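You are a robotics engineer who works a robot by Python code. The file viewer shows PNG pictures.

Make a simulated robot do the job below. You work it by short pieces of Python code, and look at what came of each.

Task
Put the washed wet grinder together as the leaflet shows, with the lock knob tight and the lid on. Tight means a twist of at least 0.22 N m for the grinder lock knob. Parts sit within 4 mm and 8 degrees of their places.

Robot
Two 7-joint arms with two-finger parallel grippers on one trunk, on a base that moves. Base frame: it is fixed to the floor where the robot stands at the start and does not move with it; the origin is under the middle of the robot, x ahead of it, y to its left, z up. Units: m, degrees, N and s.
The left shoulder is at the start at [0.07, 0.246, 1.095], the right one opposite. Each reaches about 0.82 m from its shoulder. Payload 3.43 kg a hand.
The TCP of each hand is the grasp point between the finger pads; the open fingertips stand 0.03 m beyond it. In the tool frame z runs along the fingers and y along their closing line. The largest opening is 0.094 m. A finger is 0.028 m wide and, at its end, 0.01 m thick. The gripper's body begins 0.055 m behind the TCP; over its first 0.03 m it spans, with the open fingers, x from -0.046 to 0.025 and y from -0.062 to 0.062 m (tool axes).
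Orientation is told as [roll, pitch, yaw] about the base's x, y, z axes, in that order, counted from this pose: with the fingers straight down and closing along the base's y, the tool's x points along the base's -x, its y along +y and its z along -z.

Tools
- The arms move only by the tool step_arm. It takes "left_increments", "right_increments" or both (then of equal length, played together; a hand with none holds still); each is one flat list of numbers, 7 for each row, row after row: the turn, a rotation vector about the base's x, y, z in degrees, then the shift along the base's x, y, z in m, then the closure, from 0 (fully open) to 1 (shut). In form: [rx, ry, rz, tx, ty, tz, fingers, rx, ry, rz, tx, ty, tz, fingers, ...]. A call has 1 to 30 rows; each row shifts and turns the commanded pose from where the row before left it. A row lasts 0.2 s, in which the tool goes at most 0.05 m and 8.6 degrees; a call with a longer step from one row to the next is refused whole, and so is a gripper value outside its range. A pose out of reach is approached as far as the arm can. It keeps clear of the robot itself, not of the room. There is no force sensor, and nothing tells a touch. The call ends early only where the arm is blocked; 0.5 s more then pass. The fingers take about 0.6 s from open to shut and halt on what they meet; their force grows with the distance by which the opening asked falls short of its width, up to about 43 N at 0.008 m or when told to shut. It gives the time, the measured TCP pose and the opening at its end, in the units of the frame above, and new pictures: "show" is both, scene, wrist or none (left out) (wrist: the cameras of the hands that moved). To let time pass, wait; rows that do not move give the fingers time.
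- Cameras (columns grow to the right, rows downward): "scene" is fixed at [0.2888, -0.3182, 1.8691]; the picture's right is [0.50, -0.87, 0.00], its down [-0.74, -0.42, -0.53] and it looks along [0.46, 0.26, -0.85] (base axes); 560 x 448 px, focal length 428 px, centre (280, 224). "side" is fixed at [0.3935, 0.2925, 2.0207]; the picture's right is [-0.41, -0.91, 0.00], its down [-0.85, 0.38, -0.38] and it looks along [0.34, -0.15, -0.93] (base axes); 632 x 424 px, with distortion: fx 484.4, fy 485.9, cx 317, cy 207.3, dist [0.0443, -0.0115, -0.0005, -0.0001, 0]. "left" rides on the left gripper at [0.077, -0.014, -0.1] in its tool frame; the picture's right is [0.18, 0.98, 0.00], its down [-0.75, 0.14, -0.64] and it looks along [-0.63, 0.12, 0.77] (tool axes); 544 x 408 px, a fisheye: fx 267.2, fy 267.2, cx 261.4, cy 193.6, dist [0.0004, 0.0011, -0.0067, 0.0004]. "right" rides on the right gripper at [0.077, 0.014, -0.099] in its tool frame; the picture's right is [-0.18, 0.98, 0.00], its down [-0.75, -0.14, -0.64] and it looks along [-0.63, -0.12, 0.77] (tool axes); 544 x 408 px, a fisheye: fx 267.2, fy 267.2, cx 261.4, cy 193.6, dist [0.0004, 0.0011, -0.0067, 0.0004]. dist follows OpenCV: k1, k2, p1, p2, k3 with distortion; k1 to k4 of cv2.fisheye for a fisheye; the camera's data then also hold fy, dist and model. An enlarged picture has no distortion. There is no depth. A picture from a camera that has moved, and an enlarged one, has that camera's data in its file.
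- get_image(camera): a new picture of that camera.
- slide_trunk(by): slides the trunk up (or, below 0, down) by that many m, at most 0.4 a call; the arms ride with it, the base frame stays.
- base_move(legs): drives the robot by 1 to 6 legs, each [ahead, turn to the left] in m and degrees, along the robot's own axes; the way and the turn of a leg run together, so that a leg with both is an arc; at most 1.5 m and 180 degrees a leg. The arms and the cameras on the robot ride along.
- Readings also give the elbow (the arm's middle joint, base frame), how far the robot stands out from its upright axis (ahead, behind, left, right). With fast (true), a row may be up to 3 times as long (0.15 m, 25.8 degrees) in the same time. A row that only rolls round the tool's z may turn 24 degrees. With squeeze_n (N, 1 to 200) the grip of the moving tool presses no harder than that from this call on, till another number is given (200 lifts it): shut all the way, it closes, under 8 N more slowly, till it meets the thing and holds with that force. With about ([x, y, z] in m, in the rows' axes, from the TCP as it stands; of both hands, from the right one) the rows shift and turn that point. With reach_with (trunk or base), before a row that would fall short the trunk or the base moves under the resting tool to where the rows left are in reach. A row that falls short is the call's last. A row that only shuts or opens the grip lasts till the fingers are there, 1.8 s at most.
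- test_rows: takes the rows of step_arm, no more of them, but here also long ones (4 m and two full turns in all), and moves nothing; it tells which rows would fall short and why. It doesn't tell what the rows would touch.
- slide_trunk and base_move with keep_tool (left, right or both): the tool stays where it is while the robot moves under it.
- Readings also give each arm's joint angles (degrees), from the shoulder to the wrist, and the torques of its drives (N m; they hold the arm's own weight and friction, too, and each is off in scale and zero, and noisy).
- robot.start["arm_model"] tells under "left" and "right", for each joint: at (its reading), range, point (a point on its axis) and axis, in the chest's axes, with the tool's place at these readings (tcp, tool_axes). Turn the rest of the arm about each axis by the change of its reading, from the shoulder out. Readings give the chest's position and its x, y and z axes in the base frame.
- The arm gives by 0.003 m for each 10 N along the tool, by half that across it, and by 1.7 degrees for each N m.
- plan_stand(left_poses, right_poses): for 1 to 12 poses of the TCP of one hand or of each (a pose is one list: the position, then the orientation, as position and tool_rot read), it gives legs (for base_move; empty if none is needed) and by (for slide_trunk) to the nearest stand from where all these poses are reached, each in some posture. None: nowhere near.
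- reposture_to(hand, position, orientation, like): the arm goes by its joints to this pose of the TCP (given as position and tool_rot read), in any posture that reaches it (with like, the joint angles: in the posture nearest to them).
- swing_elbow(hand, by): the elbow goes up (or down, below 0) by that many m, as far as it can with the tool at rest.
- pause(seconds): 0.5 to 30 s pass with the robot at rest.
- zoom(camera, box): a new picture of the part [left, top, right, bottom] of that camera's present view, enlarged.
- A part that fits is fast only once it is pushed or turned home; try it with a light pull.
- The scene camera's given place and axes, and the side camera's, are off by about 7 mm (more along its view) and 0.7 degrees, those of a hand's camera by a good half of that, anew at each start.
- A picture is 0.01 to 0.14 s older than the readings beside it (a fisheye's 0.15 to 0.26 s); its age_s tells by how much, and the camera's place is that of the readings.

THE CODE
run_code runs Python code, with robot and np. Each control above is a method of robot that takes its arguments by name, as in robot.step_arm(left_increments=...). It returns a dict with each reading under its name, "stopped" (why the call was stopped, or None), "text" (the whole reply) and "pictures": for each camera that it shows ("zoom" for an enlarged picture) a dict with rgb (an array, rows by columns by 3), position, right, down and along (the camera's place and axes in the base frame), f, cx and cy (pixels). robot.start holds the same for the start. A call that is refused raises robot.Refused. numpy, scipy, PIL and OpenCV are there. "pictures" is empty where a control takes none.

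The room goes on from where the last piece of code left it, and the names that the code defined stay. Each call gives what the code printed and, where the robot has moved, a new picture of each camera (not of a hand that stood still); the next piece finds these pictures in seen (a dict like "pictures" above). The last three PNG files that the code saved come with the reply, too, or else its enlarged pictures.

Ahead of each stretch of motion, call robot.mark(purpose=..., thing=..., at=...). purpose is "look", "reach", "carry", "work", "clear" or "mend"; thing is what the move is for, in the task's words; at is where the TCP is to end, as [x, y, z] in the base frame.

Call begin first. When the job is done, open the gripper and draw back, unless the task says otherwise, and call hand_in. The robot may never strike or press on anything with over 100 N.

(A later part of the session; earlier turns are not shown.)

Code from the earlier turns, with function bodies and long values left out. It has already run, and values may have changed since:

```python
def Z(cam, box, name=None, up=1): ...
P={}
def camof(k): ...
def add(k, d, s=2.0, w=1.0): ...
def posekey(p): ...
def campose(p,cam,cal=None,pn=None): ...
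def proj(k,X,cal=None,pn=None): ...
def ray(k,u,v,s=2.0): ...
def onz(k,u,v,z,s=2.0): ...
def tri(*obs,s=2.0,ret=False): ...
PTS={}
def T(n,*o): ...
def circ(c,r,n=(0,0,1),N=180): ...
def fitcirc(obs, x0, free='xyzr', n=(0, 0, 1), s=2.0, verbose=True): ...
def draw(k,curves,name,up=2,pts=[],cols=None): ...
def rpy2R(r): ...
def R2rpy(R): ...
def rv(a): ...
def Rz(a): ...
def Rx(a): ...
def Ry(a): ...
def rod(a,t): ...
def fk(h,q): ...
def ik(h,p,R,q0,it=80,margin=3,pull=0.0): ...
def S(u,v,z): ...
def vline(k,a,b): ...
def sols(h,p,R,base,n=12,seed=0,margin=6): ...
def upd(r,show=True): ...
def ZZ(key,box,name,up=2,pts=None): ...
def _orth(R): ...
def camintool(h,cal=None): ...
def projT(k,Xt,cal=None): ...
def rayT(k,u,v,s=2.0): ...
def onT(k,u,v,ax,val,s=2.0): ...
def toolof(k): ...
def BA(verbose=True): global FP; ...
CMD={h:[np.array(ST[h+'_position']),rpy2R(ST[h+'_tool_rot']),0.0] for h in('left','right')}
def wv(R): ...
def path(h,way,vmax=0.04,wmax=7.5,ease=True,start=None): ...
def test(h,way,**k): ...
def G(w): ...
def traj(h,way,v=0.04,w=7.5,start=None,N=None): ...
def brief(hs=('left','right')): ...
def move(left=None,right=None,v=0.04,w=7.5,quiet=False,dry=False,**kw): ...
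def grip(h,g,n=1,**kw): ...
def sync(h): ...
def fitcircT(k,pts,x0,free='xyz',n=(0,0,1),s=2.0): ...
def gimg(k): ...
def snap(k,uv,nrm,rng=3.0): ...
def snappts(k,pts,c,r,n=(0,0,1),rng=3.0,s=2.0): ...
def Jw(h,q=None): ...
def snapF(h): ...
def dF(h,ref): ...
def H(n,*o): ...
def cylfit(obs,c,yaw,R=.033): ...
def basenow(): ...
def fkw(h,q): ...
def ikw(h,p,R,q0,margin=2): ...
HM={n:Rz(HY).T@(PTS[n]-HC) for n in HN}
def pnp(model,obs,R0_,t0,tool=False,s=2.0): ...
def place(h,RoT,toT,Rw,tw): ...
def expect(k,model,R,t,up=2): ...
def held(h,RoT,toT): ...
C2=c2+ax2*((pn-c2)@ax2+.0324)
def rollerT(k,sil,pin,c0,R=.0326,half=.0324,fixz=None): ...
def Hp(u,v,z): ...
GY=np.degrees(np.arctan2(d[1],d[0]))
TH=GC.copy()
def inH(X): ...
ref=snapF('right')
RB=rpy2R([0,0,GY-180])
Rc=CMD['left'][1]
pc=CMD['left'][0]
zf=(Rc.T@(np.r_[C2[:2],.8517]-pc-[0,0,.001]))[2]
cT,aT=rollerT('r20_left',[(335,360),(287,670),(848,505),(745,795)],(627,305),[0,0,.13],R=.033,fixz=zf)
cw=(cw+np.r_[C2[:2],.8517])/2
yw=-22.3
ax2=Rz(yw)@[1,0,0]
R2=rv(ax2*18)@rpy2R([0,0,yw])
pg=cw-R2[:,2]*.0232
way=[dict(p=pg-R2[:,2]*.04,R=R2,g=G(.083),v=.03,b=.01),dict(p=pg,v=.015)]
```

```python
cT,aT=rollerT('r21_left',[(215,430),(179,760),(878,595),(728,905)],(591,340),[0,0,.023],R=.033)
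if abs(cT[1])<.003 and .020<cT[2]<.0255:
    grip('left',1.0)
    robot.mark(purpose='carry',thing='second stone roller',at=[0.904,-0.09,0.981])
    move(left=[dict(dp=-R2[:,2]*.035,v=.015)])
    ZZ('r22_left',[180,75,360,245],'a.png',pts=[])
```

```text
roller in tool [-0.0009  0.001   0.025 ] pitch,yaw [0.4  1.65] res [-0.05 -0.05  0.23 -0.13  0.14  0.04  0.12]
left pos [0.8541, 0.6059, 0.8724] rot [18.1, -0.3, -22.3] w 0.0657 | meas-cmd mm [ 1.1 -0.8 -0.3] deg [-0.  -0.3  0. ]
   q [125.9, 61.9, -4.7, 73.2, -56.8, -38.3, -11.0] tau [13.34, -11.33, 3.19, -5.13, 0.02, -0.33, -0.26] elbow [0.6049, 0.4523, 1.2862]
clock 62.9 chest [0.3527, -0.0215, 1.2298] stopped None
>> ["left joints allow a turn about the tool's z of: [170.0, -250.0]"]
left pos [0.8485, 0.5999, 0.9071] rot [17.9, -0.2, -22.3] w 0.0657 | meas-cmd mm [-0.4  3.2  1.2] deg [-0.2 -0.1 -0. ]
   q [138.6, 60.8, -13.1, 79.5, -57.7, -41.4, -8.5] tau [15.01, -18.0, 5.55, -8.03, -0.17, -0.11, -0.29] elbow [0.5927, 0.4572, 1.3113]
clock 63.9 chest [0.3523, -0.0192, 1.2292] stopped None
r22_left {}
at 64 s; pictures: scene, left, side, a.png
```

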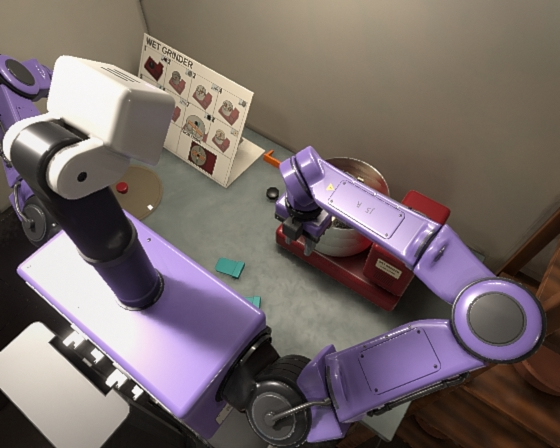

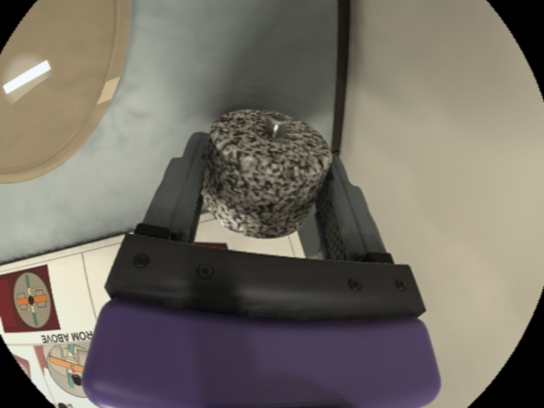

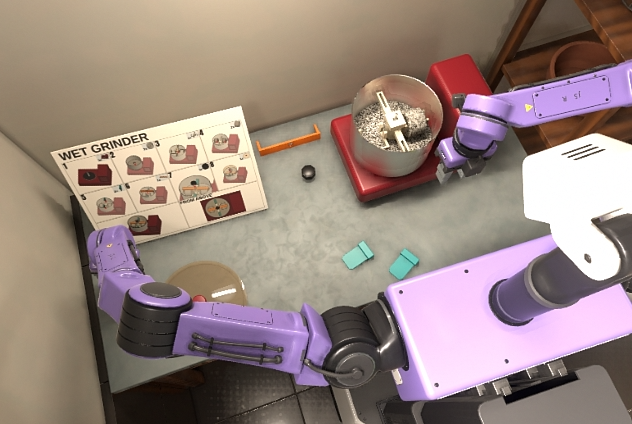

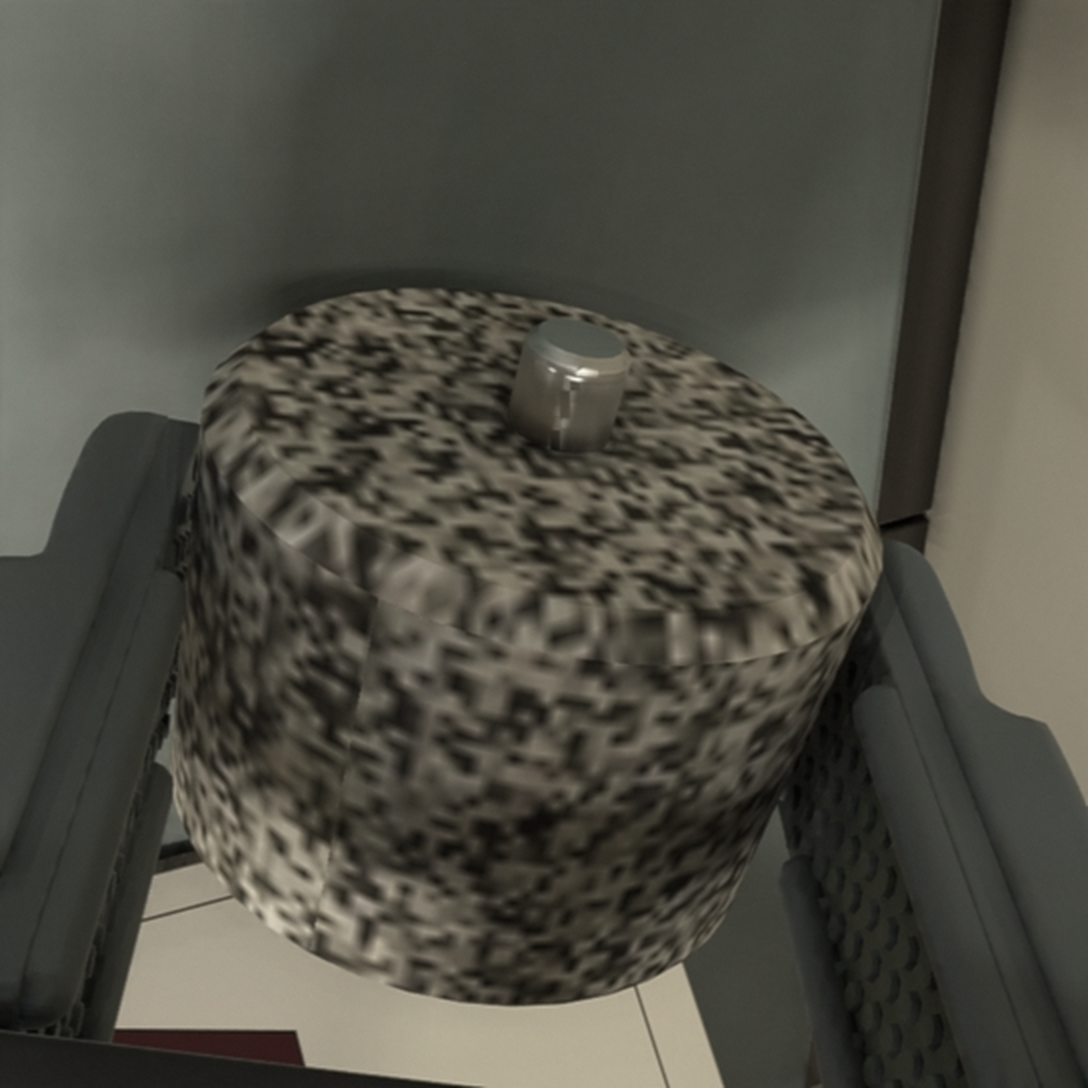

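```python
cT2,aT2=rollerT('r22_left',[(201,432),(171,760),(871,598),(722,908)],(579,338),[0,0,.023],R=.033)
GY=-5.1; RHy=Rz(GY)
Rg=rpy2R([0,0,GY-90])
pg=Hp(0,.056,1.024)-Rg@cT2+[.001,0,0]; print(pg)
way=[dict(p=[.83,.52,1.0],R=rv(ax2*10)@rpy2R([0,0,-30]),b=.05),dict(p=[.86,.12,1.115],R=Rg,b=.06),dict(p=np.r_[pg[:2],1.115],b=.02),dict(p=pg,v=.025)]
if move(left=way,dry=True): move(left=way,v=.04)
ZZ('r23_left',[90,10,450,270],'a.png',pts=['tip','gsFL','gsNL','gaFL','gFL','gNL'])
P['r23_side']=Z('side',[345,68,450,180],'b.png',2)
```

```text
roller in tool [-0.0004  0.      0.024 ] pitch,yaw [0.68 1.2 ] res [-0.06 -0.1   0.36 -0.21  0.21  0.06  0.2 ]
[ 0.9048 -0.0893  1.048 ]
23 rows: every row is in reach
>> ["left joints allow a turn about the tool's z of: [180.0, -90.0]"]
left pos [0.9036, -0.0898, 1.049] rot [-0.1, 0.1, -95.0] w 0.0657 | meas-cmd mm [-1.2 -0.5  1. ] deg [0.1 0.1 0.1]
   q [123.7, -6.1, 38.4, 69.5, -11.0, -74.6, -23.8] tau [24.75, 6.84, 4.32, -10.11, 0.06, -0.13, -0.28] elbow [0.6931, 0.139, 1.3692]
clock 69.1 chest [0.3514, -0.02, 1.2287] stopped None
r23_left {'tip': (482, 815), 'gsFL': (608, 733), 'gsNL': (363, 696), 'gaFL': (718, 752), 'gFL': (548, 736), 'gNL': (438, 718)}
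at 69 s; pictures: scene, left, side, a.png, b.png
```

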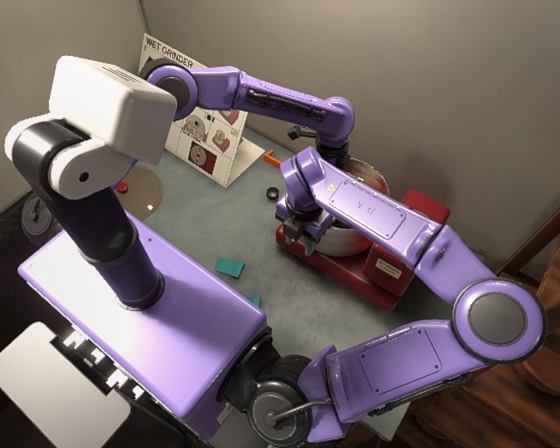

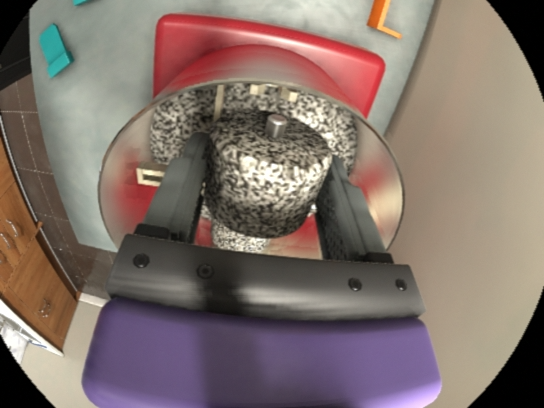

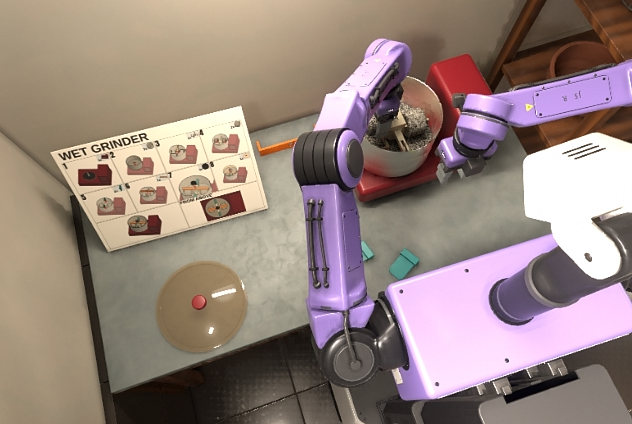

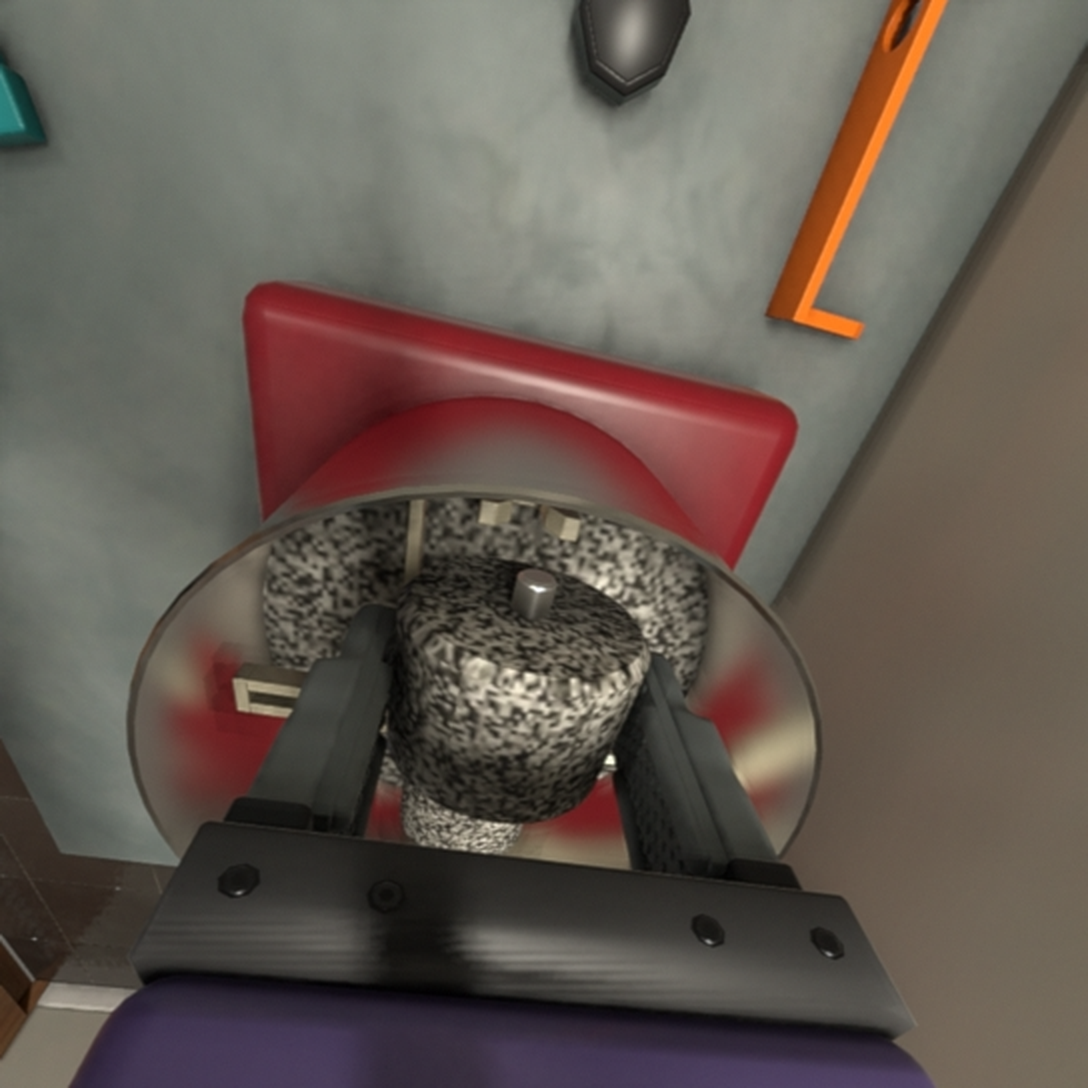

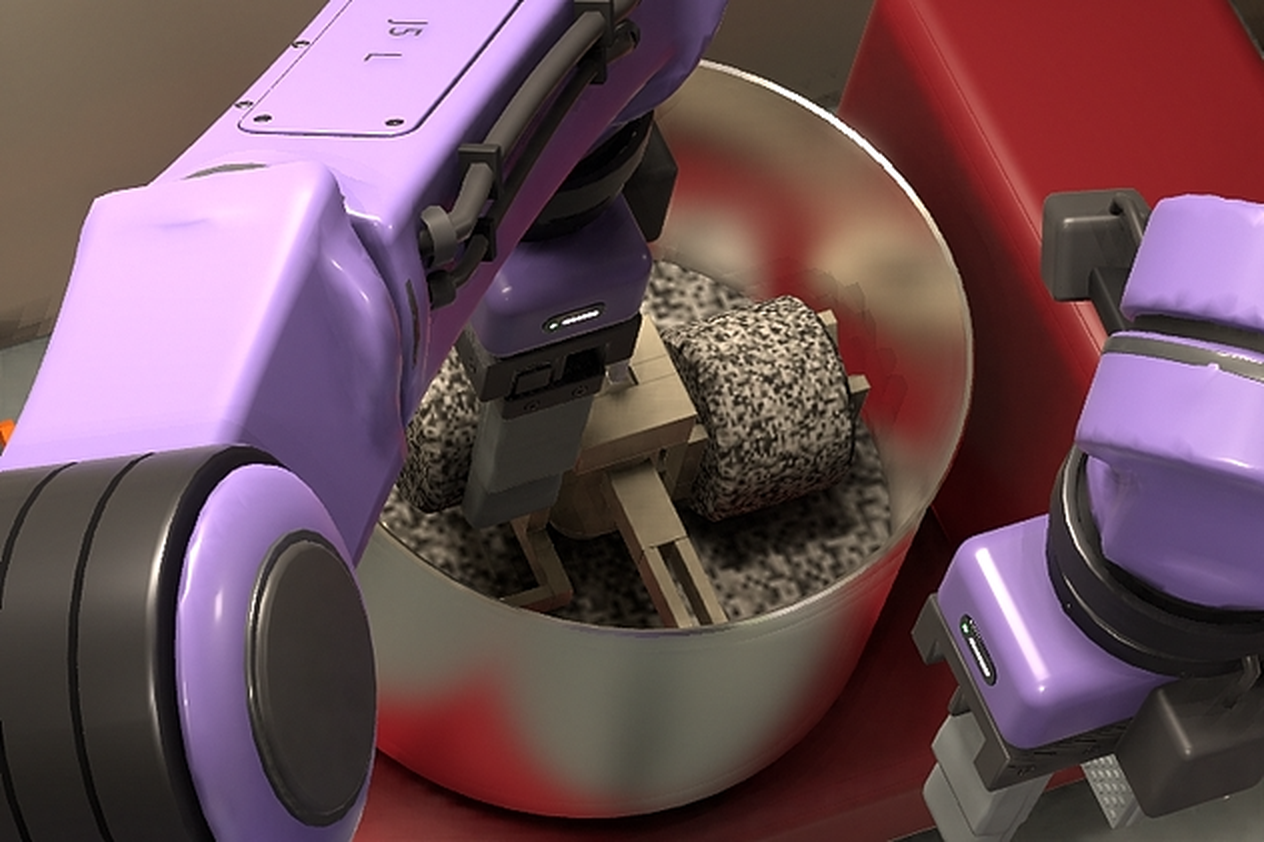

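```python
ZZ('r24_left',[215,70,335,160],'a.png',pts=[])
add('r23_left',dict(bBR=(766,315),bTR=(797,321)),w=.7)
BA(verbose=False)
Rt,pt=toolof('r23_left'); print('tool',pt,R2rpy(Rt),'cmd',CMD['left'][0])
print('roller',inH(pt+Rt@cT2))
for n,uv in dict(pLoN=(488,513),pLoF=(569,529),aNL=(232,678),aNR=(238,711)).items():
    print(n,inH(onz('r23_left',*uv,TH[2]+HM[n][2])),np.round(HM[n]*1000,1), np.round(proj('r24_left',TH+RHy@HM[n])*2))
```

```text
r24_left {}
tool [ 0.902  -0.0905  1.0488] [ -0.1731   0.1317 -94.9858] cmd [ 0.9048 -0.0893  1.048 ]
roller [-1.7 54.7 21.8]
pLoN [-14.4  84.6 -25.8] [-13.7  85.1 -25.8] [362. 344.]
pLoF [ 12.   84.5 -26.2] [ 13.5  85.  -26.2] [705. 411.]
aNL [-99.9   7.2 -22. ] [-98.8   7.9 -22. ] [-688. 1021.]
aNR [-99.1  -8.2 -21.2] [-98.9  -7.8 -21.2] [-672. 1159.]
at 69 s; pictures: a.png
```

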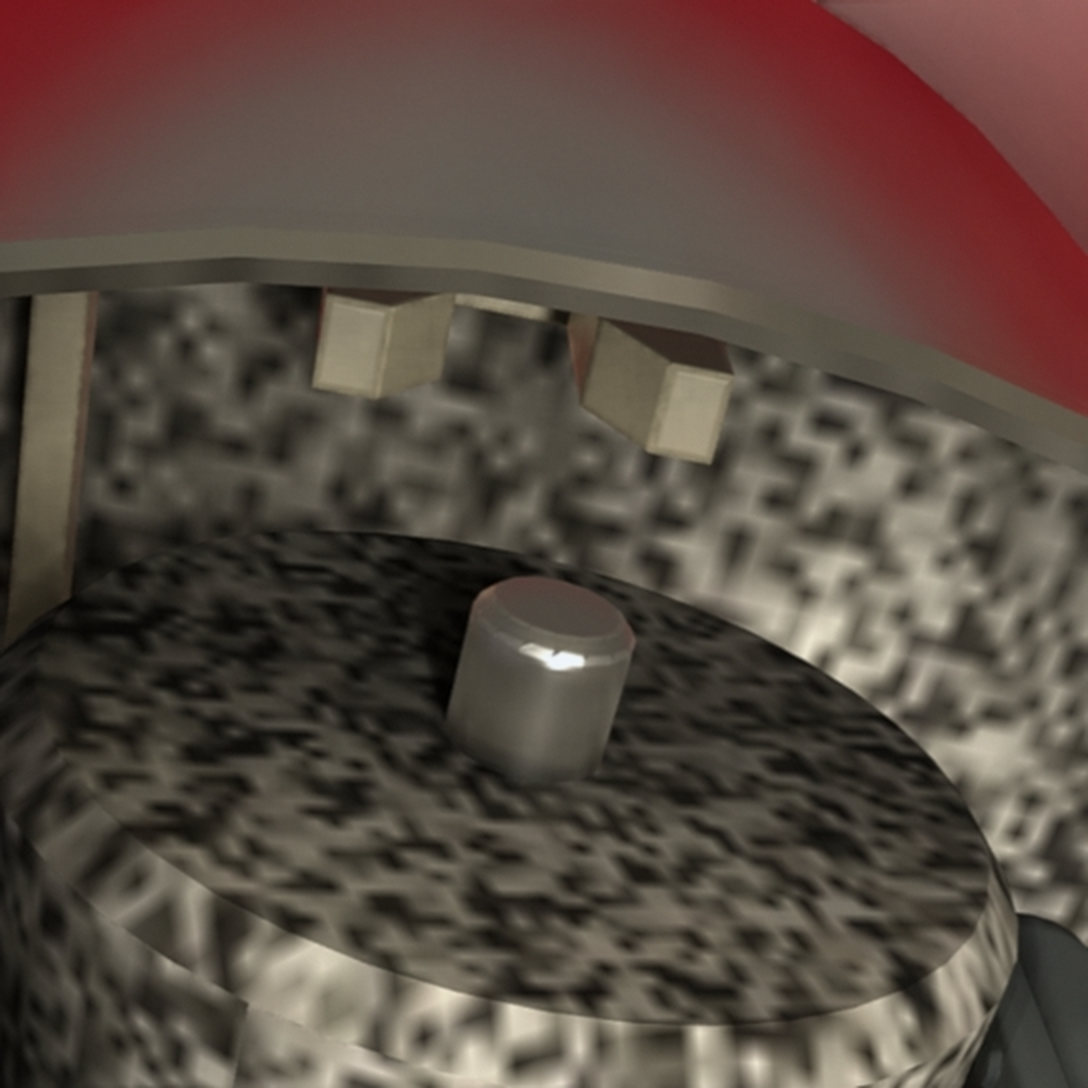

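```python
ref=snapF('left')
move(left=[dict(dp=RHy@[.0006,.0007,-.03],v=.015),dict(dp=[0,0,-.0385],v=.008)]); dF('left',ref)
P['r25_side']=Z('side',[345,68,450,180],'a.png',2)
ZZ('w25_right',[115,70,255,160],'b.png',pts=['w1a','w1b','w2a','w2b'])
```

```text
>> ["left joints allow a turn about the tool's z of: [170.0, -90.0]"]
left pos [0.9052, -0.0877, 0.9814] rot [0.0, 0.1, -95.0] w 0.0656 | meas-cmd mm [-0.2  0.9  1.9] deg [ 0.1 -0.   0.1]
   q [116.7, -8.2, 34.9, 68.4, -15.2, -66.5, -26.2] tau [26.63, 5.72, 4.44, -9.2, -0.04, -0.11, -0.18] elbow [0.7054, 0.1259, 1.3348]
clock 71.6 chest [0.3515, -0.0202, 1.2287] stopped None
   dtau [ 1.88 -1.12  0.12  0.91 -0.1   0.02  0.1 ] ext force change [ 0.7 -0.2 -0.5]
w25_right {'w1a': (189, 504), 'w1b': (284, 614), 'w2a': (683, 690), 'w2b': (776, 773)}
at 72 s; pictures: scene, left, side, a.png, b.png
```

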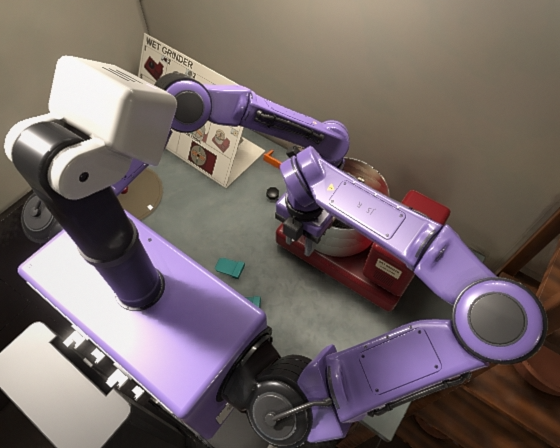

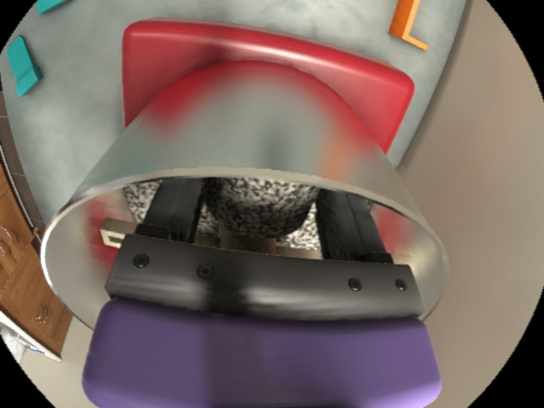

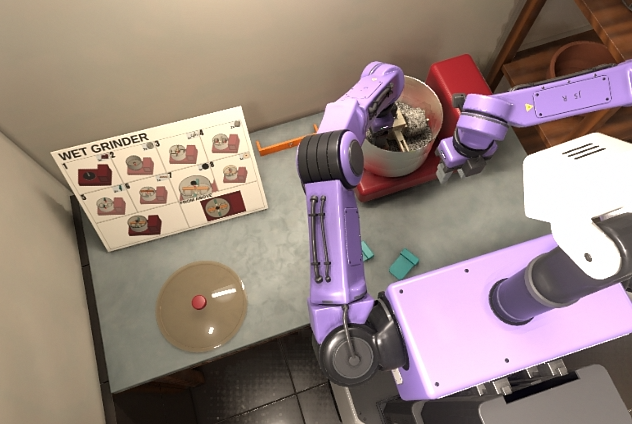

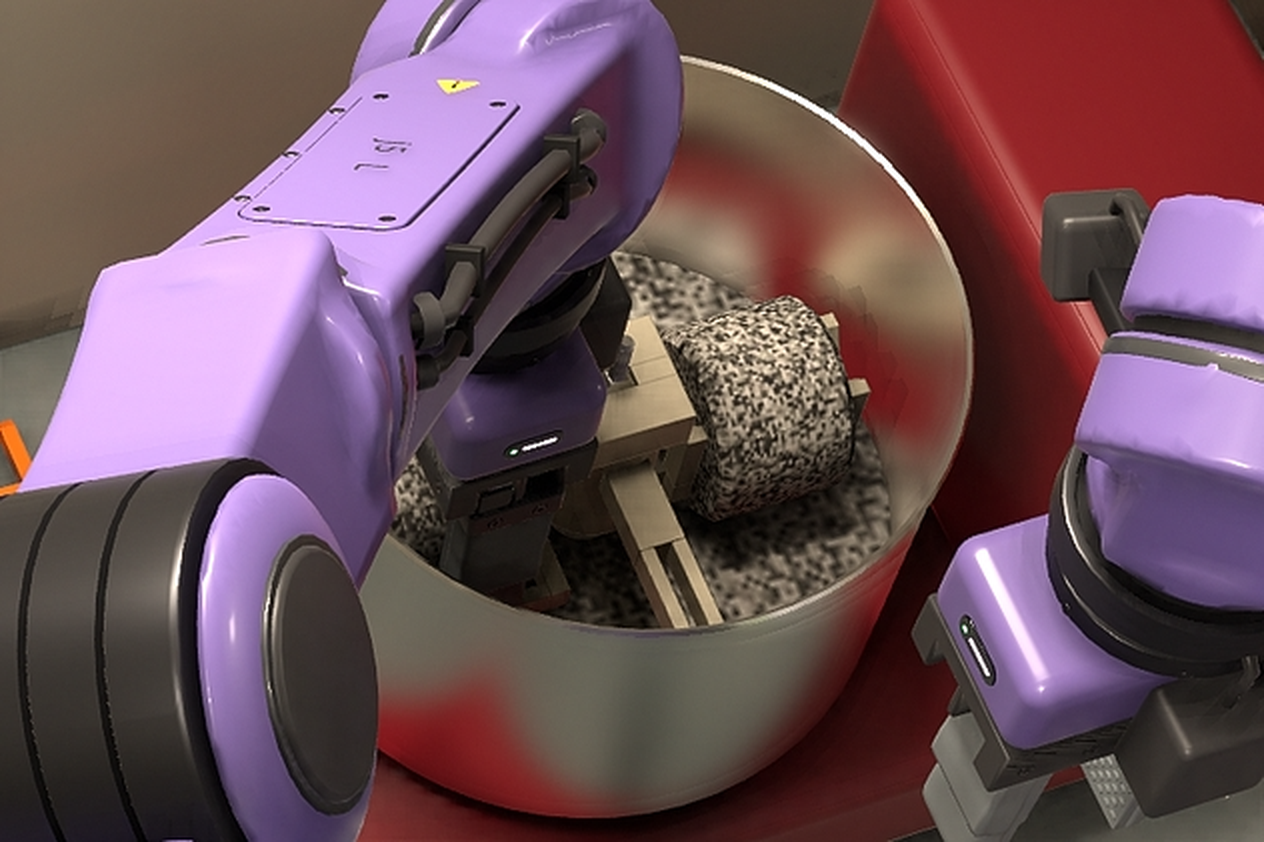

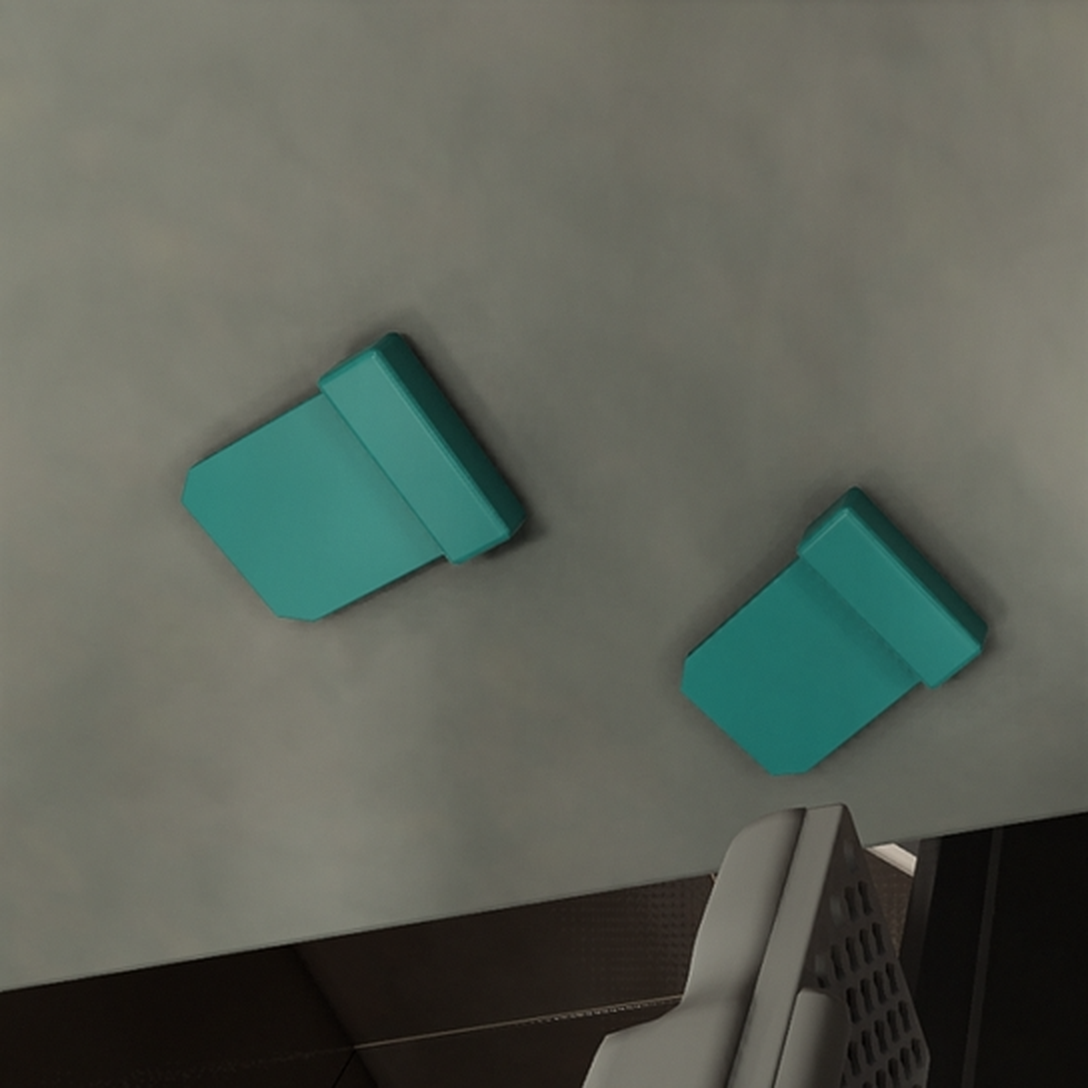

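```python
add('w25_right',dict(w1a=(181,499),w1b=(277,616),w2a=(681,688),w2b=(770,773)))
add('w25_right',dict(w1c=(375,349),w1d=(513,529),w1e=(320,381),w1f=(454,561),w2c=(847,503),w2d=(982,647),w2e=(798,548),w2f=(931,686),w1g=(191,466),w1h=(313,621),w2g=(686,658),w2h=(805,772)),w=.6)
add('w_side',dict(w1c=(429,427),w1d=(527,561),w1e=(378,462),w1f=(476,597),w2c=(819,497),w2d=(953,606),w2e=(778,546),w2f=(912,654),w1g=(240,566),w1h=(331,692),w2g=(673,681),w2h=(797,783)),w=.6)
add('w_scene',dict(w1c=(373,246),w1d=(303,396),w1e=(314,229),w1f=(245,375),w2c=(533,592),w2d=(513,768),w2e=(466,589),w2f=(442,763),w1g=(152,194),w1h=(86,329),w2g=(286,591),w2h=(260,749)),w=.6)
BA(verbose=['tip'])
WP={}
for w in('w1','w2'):
    X={c:PTS[w+c] for c in 'abcdefgh'}
    hc=(X['c']+X['d']+X['e']+X['f'])/4; tp=(X['a']+X['b'])/2
    b=(X['c']-X['d']+X['e']-X['f']+X['g']-X['h']); b/=np.linalg.norm(b)
    a=tp-hc; a[2]=0; print(w,'head top',hc,'tip',tp,'yaw a',np.degrees(np.arctan2(a[1],a[0])),'yaw b+90',np.degrees(np.arctan2(b[1],b[0]))+90)
    yw=(np.degrees(np.arctan2(a[1],a[0]))+np.degrees(np.arctan2(b[1],b[0]))+90)/2
    WP[w]=(hc,yw)
    for c in X: print('  ',c,np.round(1000*Rz(yw).T@(X[c]-hc),1))
```

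```text
scene [-3.1  0.5  7.7] [ 0.21  0.13 -0.56]  sd [1.4 1.5 1. ] [0.08 0.08 0.06]
side [-2.2  0.9  0.5] [-0.23  0.23  0.13]  sd [1.8 1.9 1.1] [0.09 0.08 0.06]
left [-2.3 -4.1 -6.8] [ 0.23  0.1  -0.18]  sd [0.3 0.4 0.7] [0.1  0.09 0.06]
right [ 3.4 -4.   2.1] [-0.05  0.14 -0.12]  sd [0.2 0.3 0.6] [0.07 0.07 0.06]
finger [0.0006 0.0136 0.0299] res 1.4
tip [ 0.8991 -0.1448  1.0276] [0.4 0.4 0.7] max err 0.5 []
w1 head top [0.6723 0.0287 0.8314] tip [0.6614 0.0907 0.8221] yaw a 99.96306592621102 yaw b+90 99.75177738761256
   a [ 63.1 -15.8  -9.6]
   b [62.9 16.  -9. ]
   c [ -8.5 -22.8   1.3]
   d [-8.6 22.8 -0.5]
   e [  8.5 -22.9  -0.6]
   f [ 8.6 22.9 -0.2]
   g [ 55.  -21.1  -9.1]
   h [55.2 21.3 -8.4]
w2 head top [ 0.6104 -0.0652  0.8313] tip [ 0.5848 -0.0077  0.822 ] yaw a 113.96736266835677 yaw b+90 114.28904611377723
   a [ 62.8 -16.2  -9.1]
   b [63.  15.9 -9.5]
   c [ -8.6 -23.1   0.8]
   d [-8.9 23.1  1. ]
   e [  8.8 -23.   -1.2]
   f [ 8.7 23.  -0.7]
   g [ 55.  -20.8  -8.8]
   h [55.  21.3 -8.5]
at 72 s; pictures: none, as the robot has not moved
```

```python
ZT=0.8185
def wpick(w):
    hc,yw=WP[w]; return np.r_[hc[:2]+0.003*(Rz(yw)@[1,0,0])[:2],ZT+.032], rpy2R([0,0,yw-180])
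pw1,Rw1=wpick('w1'); pw2,Rw2=wpick('w2')
hdir=Rz(GY)@[0,-1,0]; RA=np.array([[0,0,-1],np.cross(hdir,[0,0,-1]),hdir]).T; print(R2rpy(RA))
HO=np.array([.70,-.02,1.06])
wayA=[dict(dp=[0,0,.001],g=G(.077),n=2),dict(dp=[0,0,.06],v=.025),dict(dp=[0,0,.06],b=.025),dict(p=[.85,.04,1.10],b=.05),dict(p=[pw1[0]+.01,pw1[1]+.01,.98],R=Rw1,g=G(.066),b=.04),dict(p=pw1+[0,0,.06],v=.03)]
move(left=wayA+[dict(p=pw1),dict(dp=[0,0,.04]),dict(p=HO+[0,.025,0],R=RA)],dry=True)
robot.mark(purpose='clear',thing='second stone roller',at=[0.905,-0.088,1.1])
move(left=wayA[:2],quiet=True)
robot.mark(purpose='reach',thing='wiper',at=[float(a) for a in pw1])
move(left=wayA[2:])
ZZ('w26_left',[180,30,360,200],'a.png',pts=['w1'+c for c in 'abcdefgh'])
P['r26_side']=Z('side',[345,68,450,180],'b.png',2)
```

```text
solution.py:74: UserWarning: Gimbal lock detected. Setting third angle to zero since it is not possible to uniquely determine all angles.
[-95.1 -90.    0. ]
33 rows: every row is in reach
>> ["left joints allow a turn about the tool's z of: [180.0, -90.0]"]
>> ["left joints allow a turn about the tool's z of: [210.0, 0.0]"]
left pos [0.6709, 0.0321, 0.9117] rot [0.1, 0.1, -80.0] w 0.0665 | meas-cmd mm [-0.9  0.5  1.2] deg [ 0.1 -0.1  0.1]
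   q [141.2, -15.7, 27.2, 131.2, -34.7, -11.2, -2.8] tau [12.98, 5.9, 0.86, -2.4, -0.01, -0.15, -0.28] elbow [0.6333, 0.1021, 1.4261]
clock 76.7 chest [0.353, -0.0201, 1.2314] stopped None
w26_left {'w1a': (723, 241), 'w1b': (472, 187), 'w1c': (636, 790), 'w1d': (339, 733), 'w1e': (665, 683), 'w1f': (354, 625), 'w1g': (744, 321), 'w1h': (420, 249)}
at 77 s; pictures: scene, left, side, a.png, b.png
```

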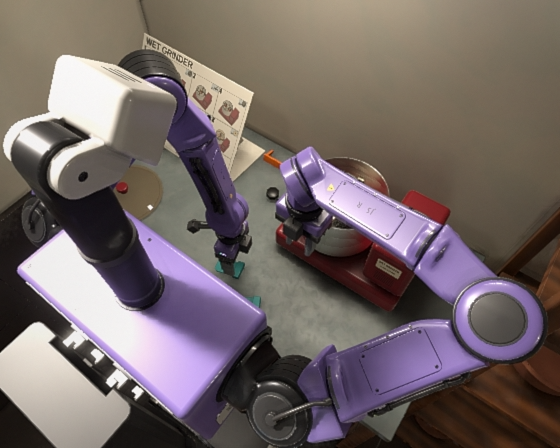

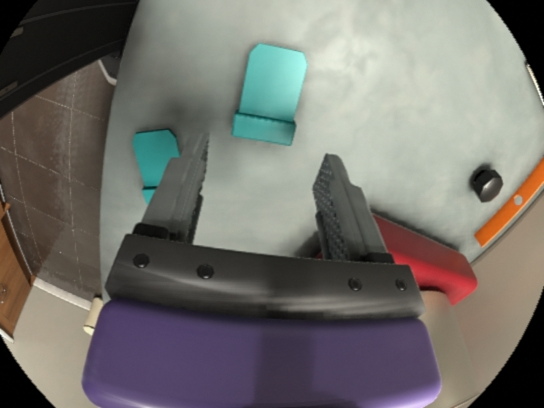

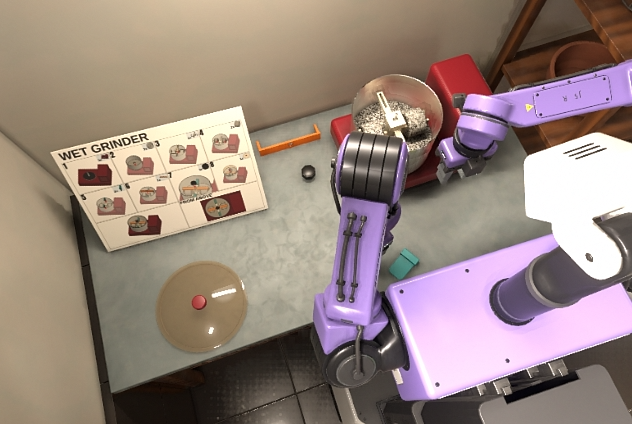

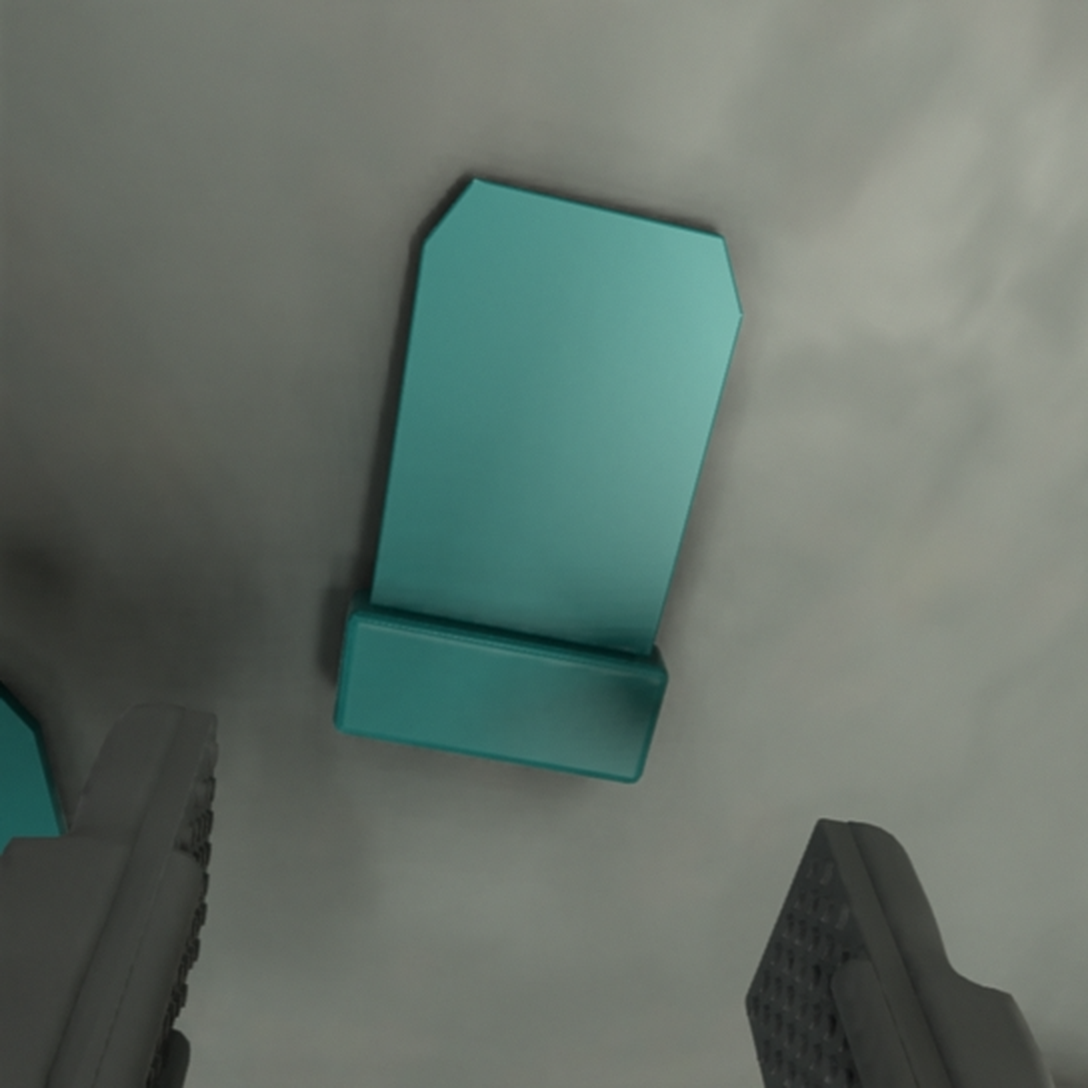

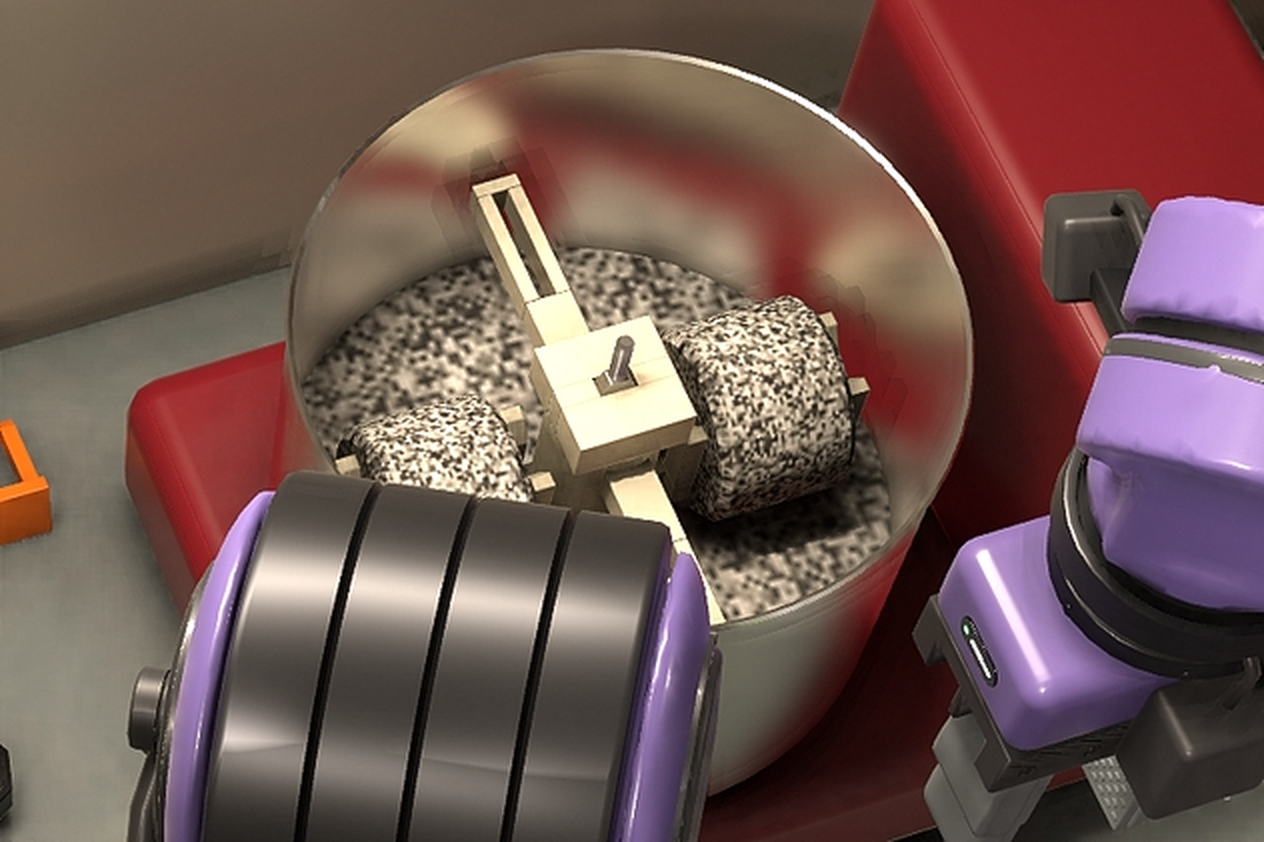

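```python
add('w26_left',dict(w1a=(723,236),w1b=(474,179),w1g=(742,316),w1h=(423,245)),w=.7)
add('w26_left',dict(w1c=(635,777),w1d=(337,725),w1e=(663,676),w1f=(353,617)),w=.3)
BA(verbose=False)
Rt,pt=toolof('w26_left'); hc=np.mean([PTS['w1'+c] for c in 'cdef'],0); WP['w1']=(hc,WP['w1'][1]); pw1,Rw1=wpick('w1')
print(pt,CMD['left'][0],pw1,[PTS['w1'+c][2] for c in 'abgh'])
d=pw1-pt
move(left=[dict(dp=[d[0],d[1],d[2]+.02],v=.025,b=.005,g=G(.062)),dict(dp=[0,0,-.02],v=.01)])
ZZ('w27_left',[180,30,360,200],'a.png',up=1,pts=['w1'+c for c in 'abgh'])
grip('left',1.0)
robot.mark(purpose='carry',thing='wiper',at=[0.7,0.005,1.06])
move(left=[dict(dp=[0,0.003,.035],v=.02)])
ZZ('w28_left',[180,30,360,200],'b.png',pts=[])
```

```text
[0.6706 0.0325 0.912 ] [0.6718 0.0316 0.9105] [0.6718 0.0318 0.8505] [np.float64(0.8216073495977048), np.float64(0.821984717813275), np.float64(0.82212047548672), np.float64(0.8227697847355545)]
>> ["left joints allow a turn about the tool's z of: [220.0, -40.0]"]
left pos [0.6717, 0.0307, 0.8507] rot [0.1, 0.1, -80.1] w 0.0617 | meas-cmd mm [-1.2 -0.3  1.7] deg [ 0.1 -0.1  0. ]
   q [124.6, -13.1, 24.4, 124.6, -86.3, -15.1, 45.0] tau [14.53, 5.35, 1.78, -1.99, -0.03, -0.22, -0.22] elbow [0.6836, 0.113, 1.3642]
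clock 78.6 chest [0.3529, -0.0203, 1.2311] stopped None
w27_left {'w1a': (412, 182), 'w1b': (237, 145), 'w1g': (424, 234), 'w1h': (201, 189)}
left pos [0.672, 0.0306, 0.8505] rot [0.1, 0.1, -80.1] w 0.0467 | meas-cmd mm [-0.9 -0.4  1.5] deg [ 0.1 -0.1  0. ]
   q [124.6, -13.0, 24.4, 124.5, -86.2, -15.2, 44.9] tau [14.91, 4.53, 2.05, -2.14, 0.04, -0.13, -0.17] elbow [0.6859, 0.1138, 1.3683]
clock 79.5 chest [0.3528, -0.02, 1.2312] stopped None
>> ["left joints allow a turn about the tool's z of: [210.0, -60.0]"]
left pos [0.6702, 0.0335, 0.8855] rot [0.1, 0.1, -80.0] w 0.0467 | meas-cmd mm [-2.7 -0.5  1.5] deg [ 0.1 -0.1  0.1]
   q [129.4, -5.9, 28.0, 128.9, -76.5, -20.9, 36.1] tau [14.45, 3.52, 2.61, -2.61, -0.01, -0.15, -0.13] elbow [0.6808, 0.1444, 1.3928]
clock 80.9 chest [0.3528, -0.02, 1.2313] stopped None
w28_left {}
at 81 s; pictures: scene, left, side, a.png, b.png
```

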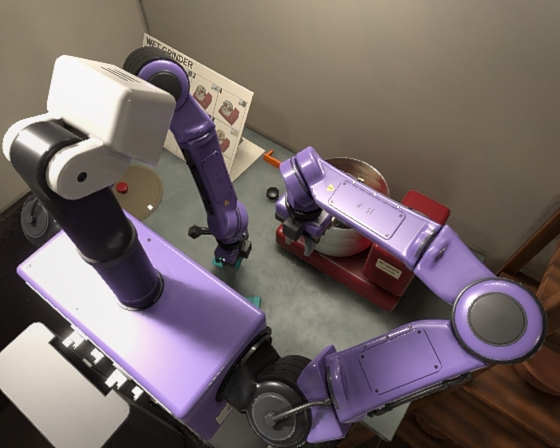

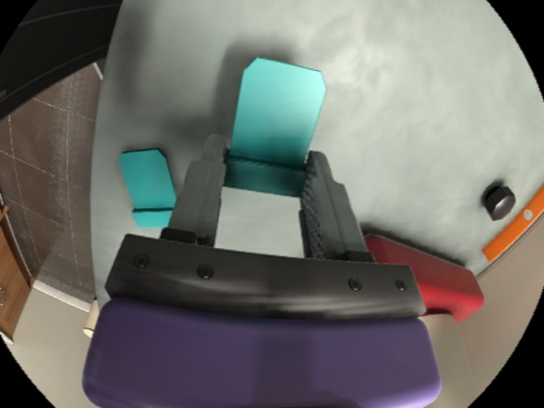

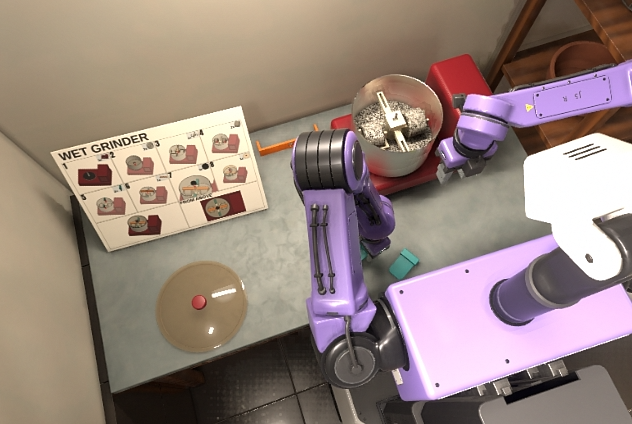

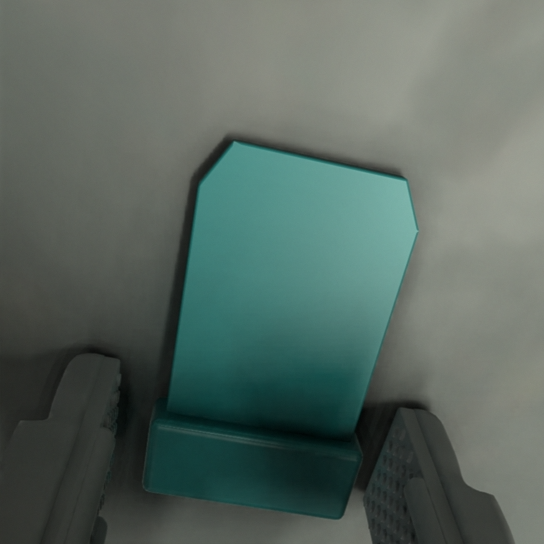

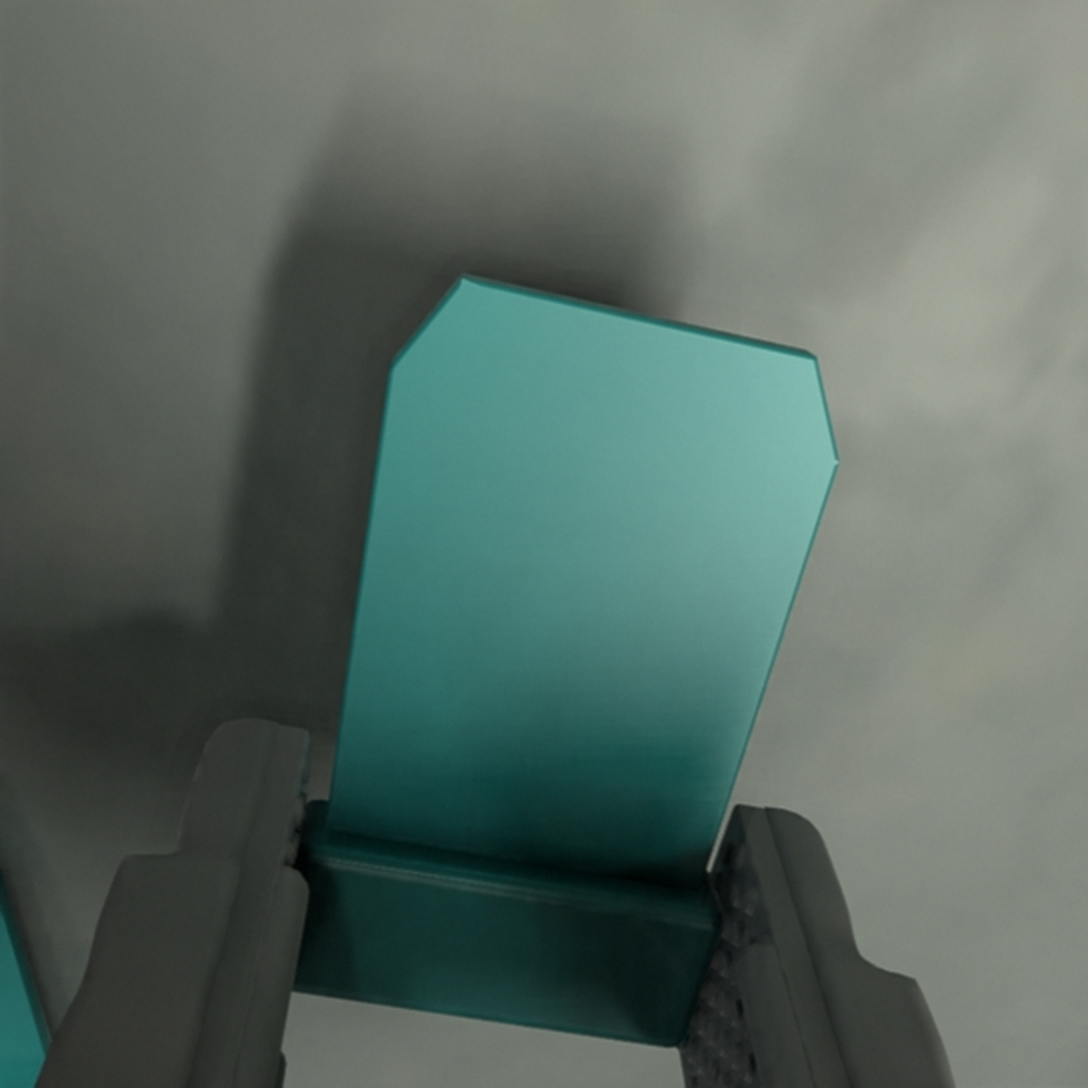

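```python
import warnings; warnings.filterwarnings('ignore')
WM=dict(tp=[.0635,.016,.0018],tm=[.0635,-.016,.0018],cp=[.0555,.0212,.0018],cm=[.0555,-.0212,.0018],rp=[.010,.0212,.0018],rm=[.010,-.0212,.0018])
WM={k:np.array(v) for k,v in WM.items()}
RwA0=np.array([[1,0,0],[0,-1,0],[0,0,-1.]]).T
RwA,twA=pnp(WM,{'w28_left':dict(tp=(463,278),tm=(816,358),cp=(392,369),cm=(838,462),rp=(328,830),rm=(706,880))},RwA0,np.array([-.003,0,.0255]),tool=True)
print(twA,wv(RwA@RwA0.T))
print('wall',onz('all_side',0,391,ZT),onz('all_side',640,207,ZT),onz('all_scene',300,5,ZT),onz('all_scene',1120,455,ZT))
RwA=rv([0,-4.3,0])@RwA0; twA=np.array([twA[0],0,.0255]); print(RwA[:,0])
nW=Rz(GY)@[0,1,0]; RW=np.array([[0,0,-1],np.cross(nW,[0,0,-1]),nW]).T
pA,RA=place('left',RwA,twA,RW,HO); print(pA,RA[:,2])
RB=rpy2R([0,0,GY-180]); pB=HO+[0,0,.027]
wl=[dict(p=[.675,.04,.93],b=.03),dict(p=pA,R=RA,w=8)]
wr=[dict(p=CMD['right'][0]+[0,0,.005],n=7),dict(p=pB+[0,0,.05],R=RB,g=G(.034),v=.025)]
move(left=wl,right=wr,dry=True)
```

```text
pnp rms px 0.96 max 1.6
[-0.0037  0.0006  0.0239] [ 2.9701 -5.4492  0.3095]
wall [1.1081 0.0576 0.8185] [ 1.068  -0.3523  0.8185] [1.1054 0.0121 0.8185] [ 1.0565 -0.474   0.8185]
[0.9972 0.     0.075 ]
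[0.7023 0.0056 1.0582] [-0.0886 -0.9932 -0.075 ]
14 rows: every row is in reach
at 81 s; pictures: scene, side
```

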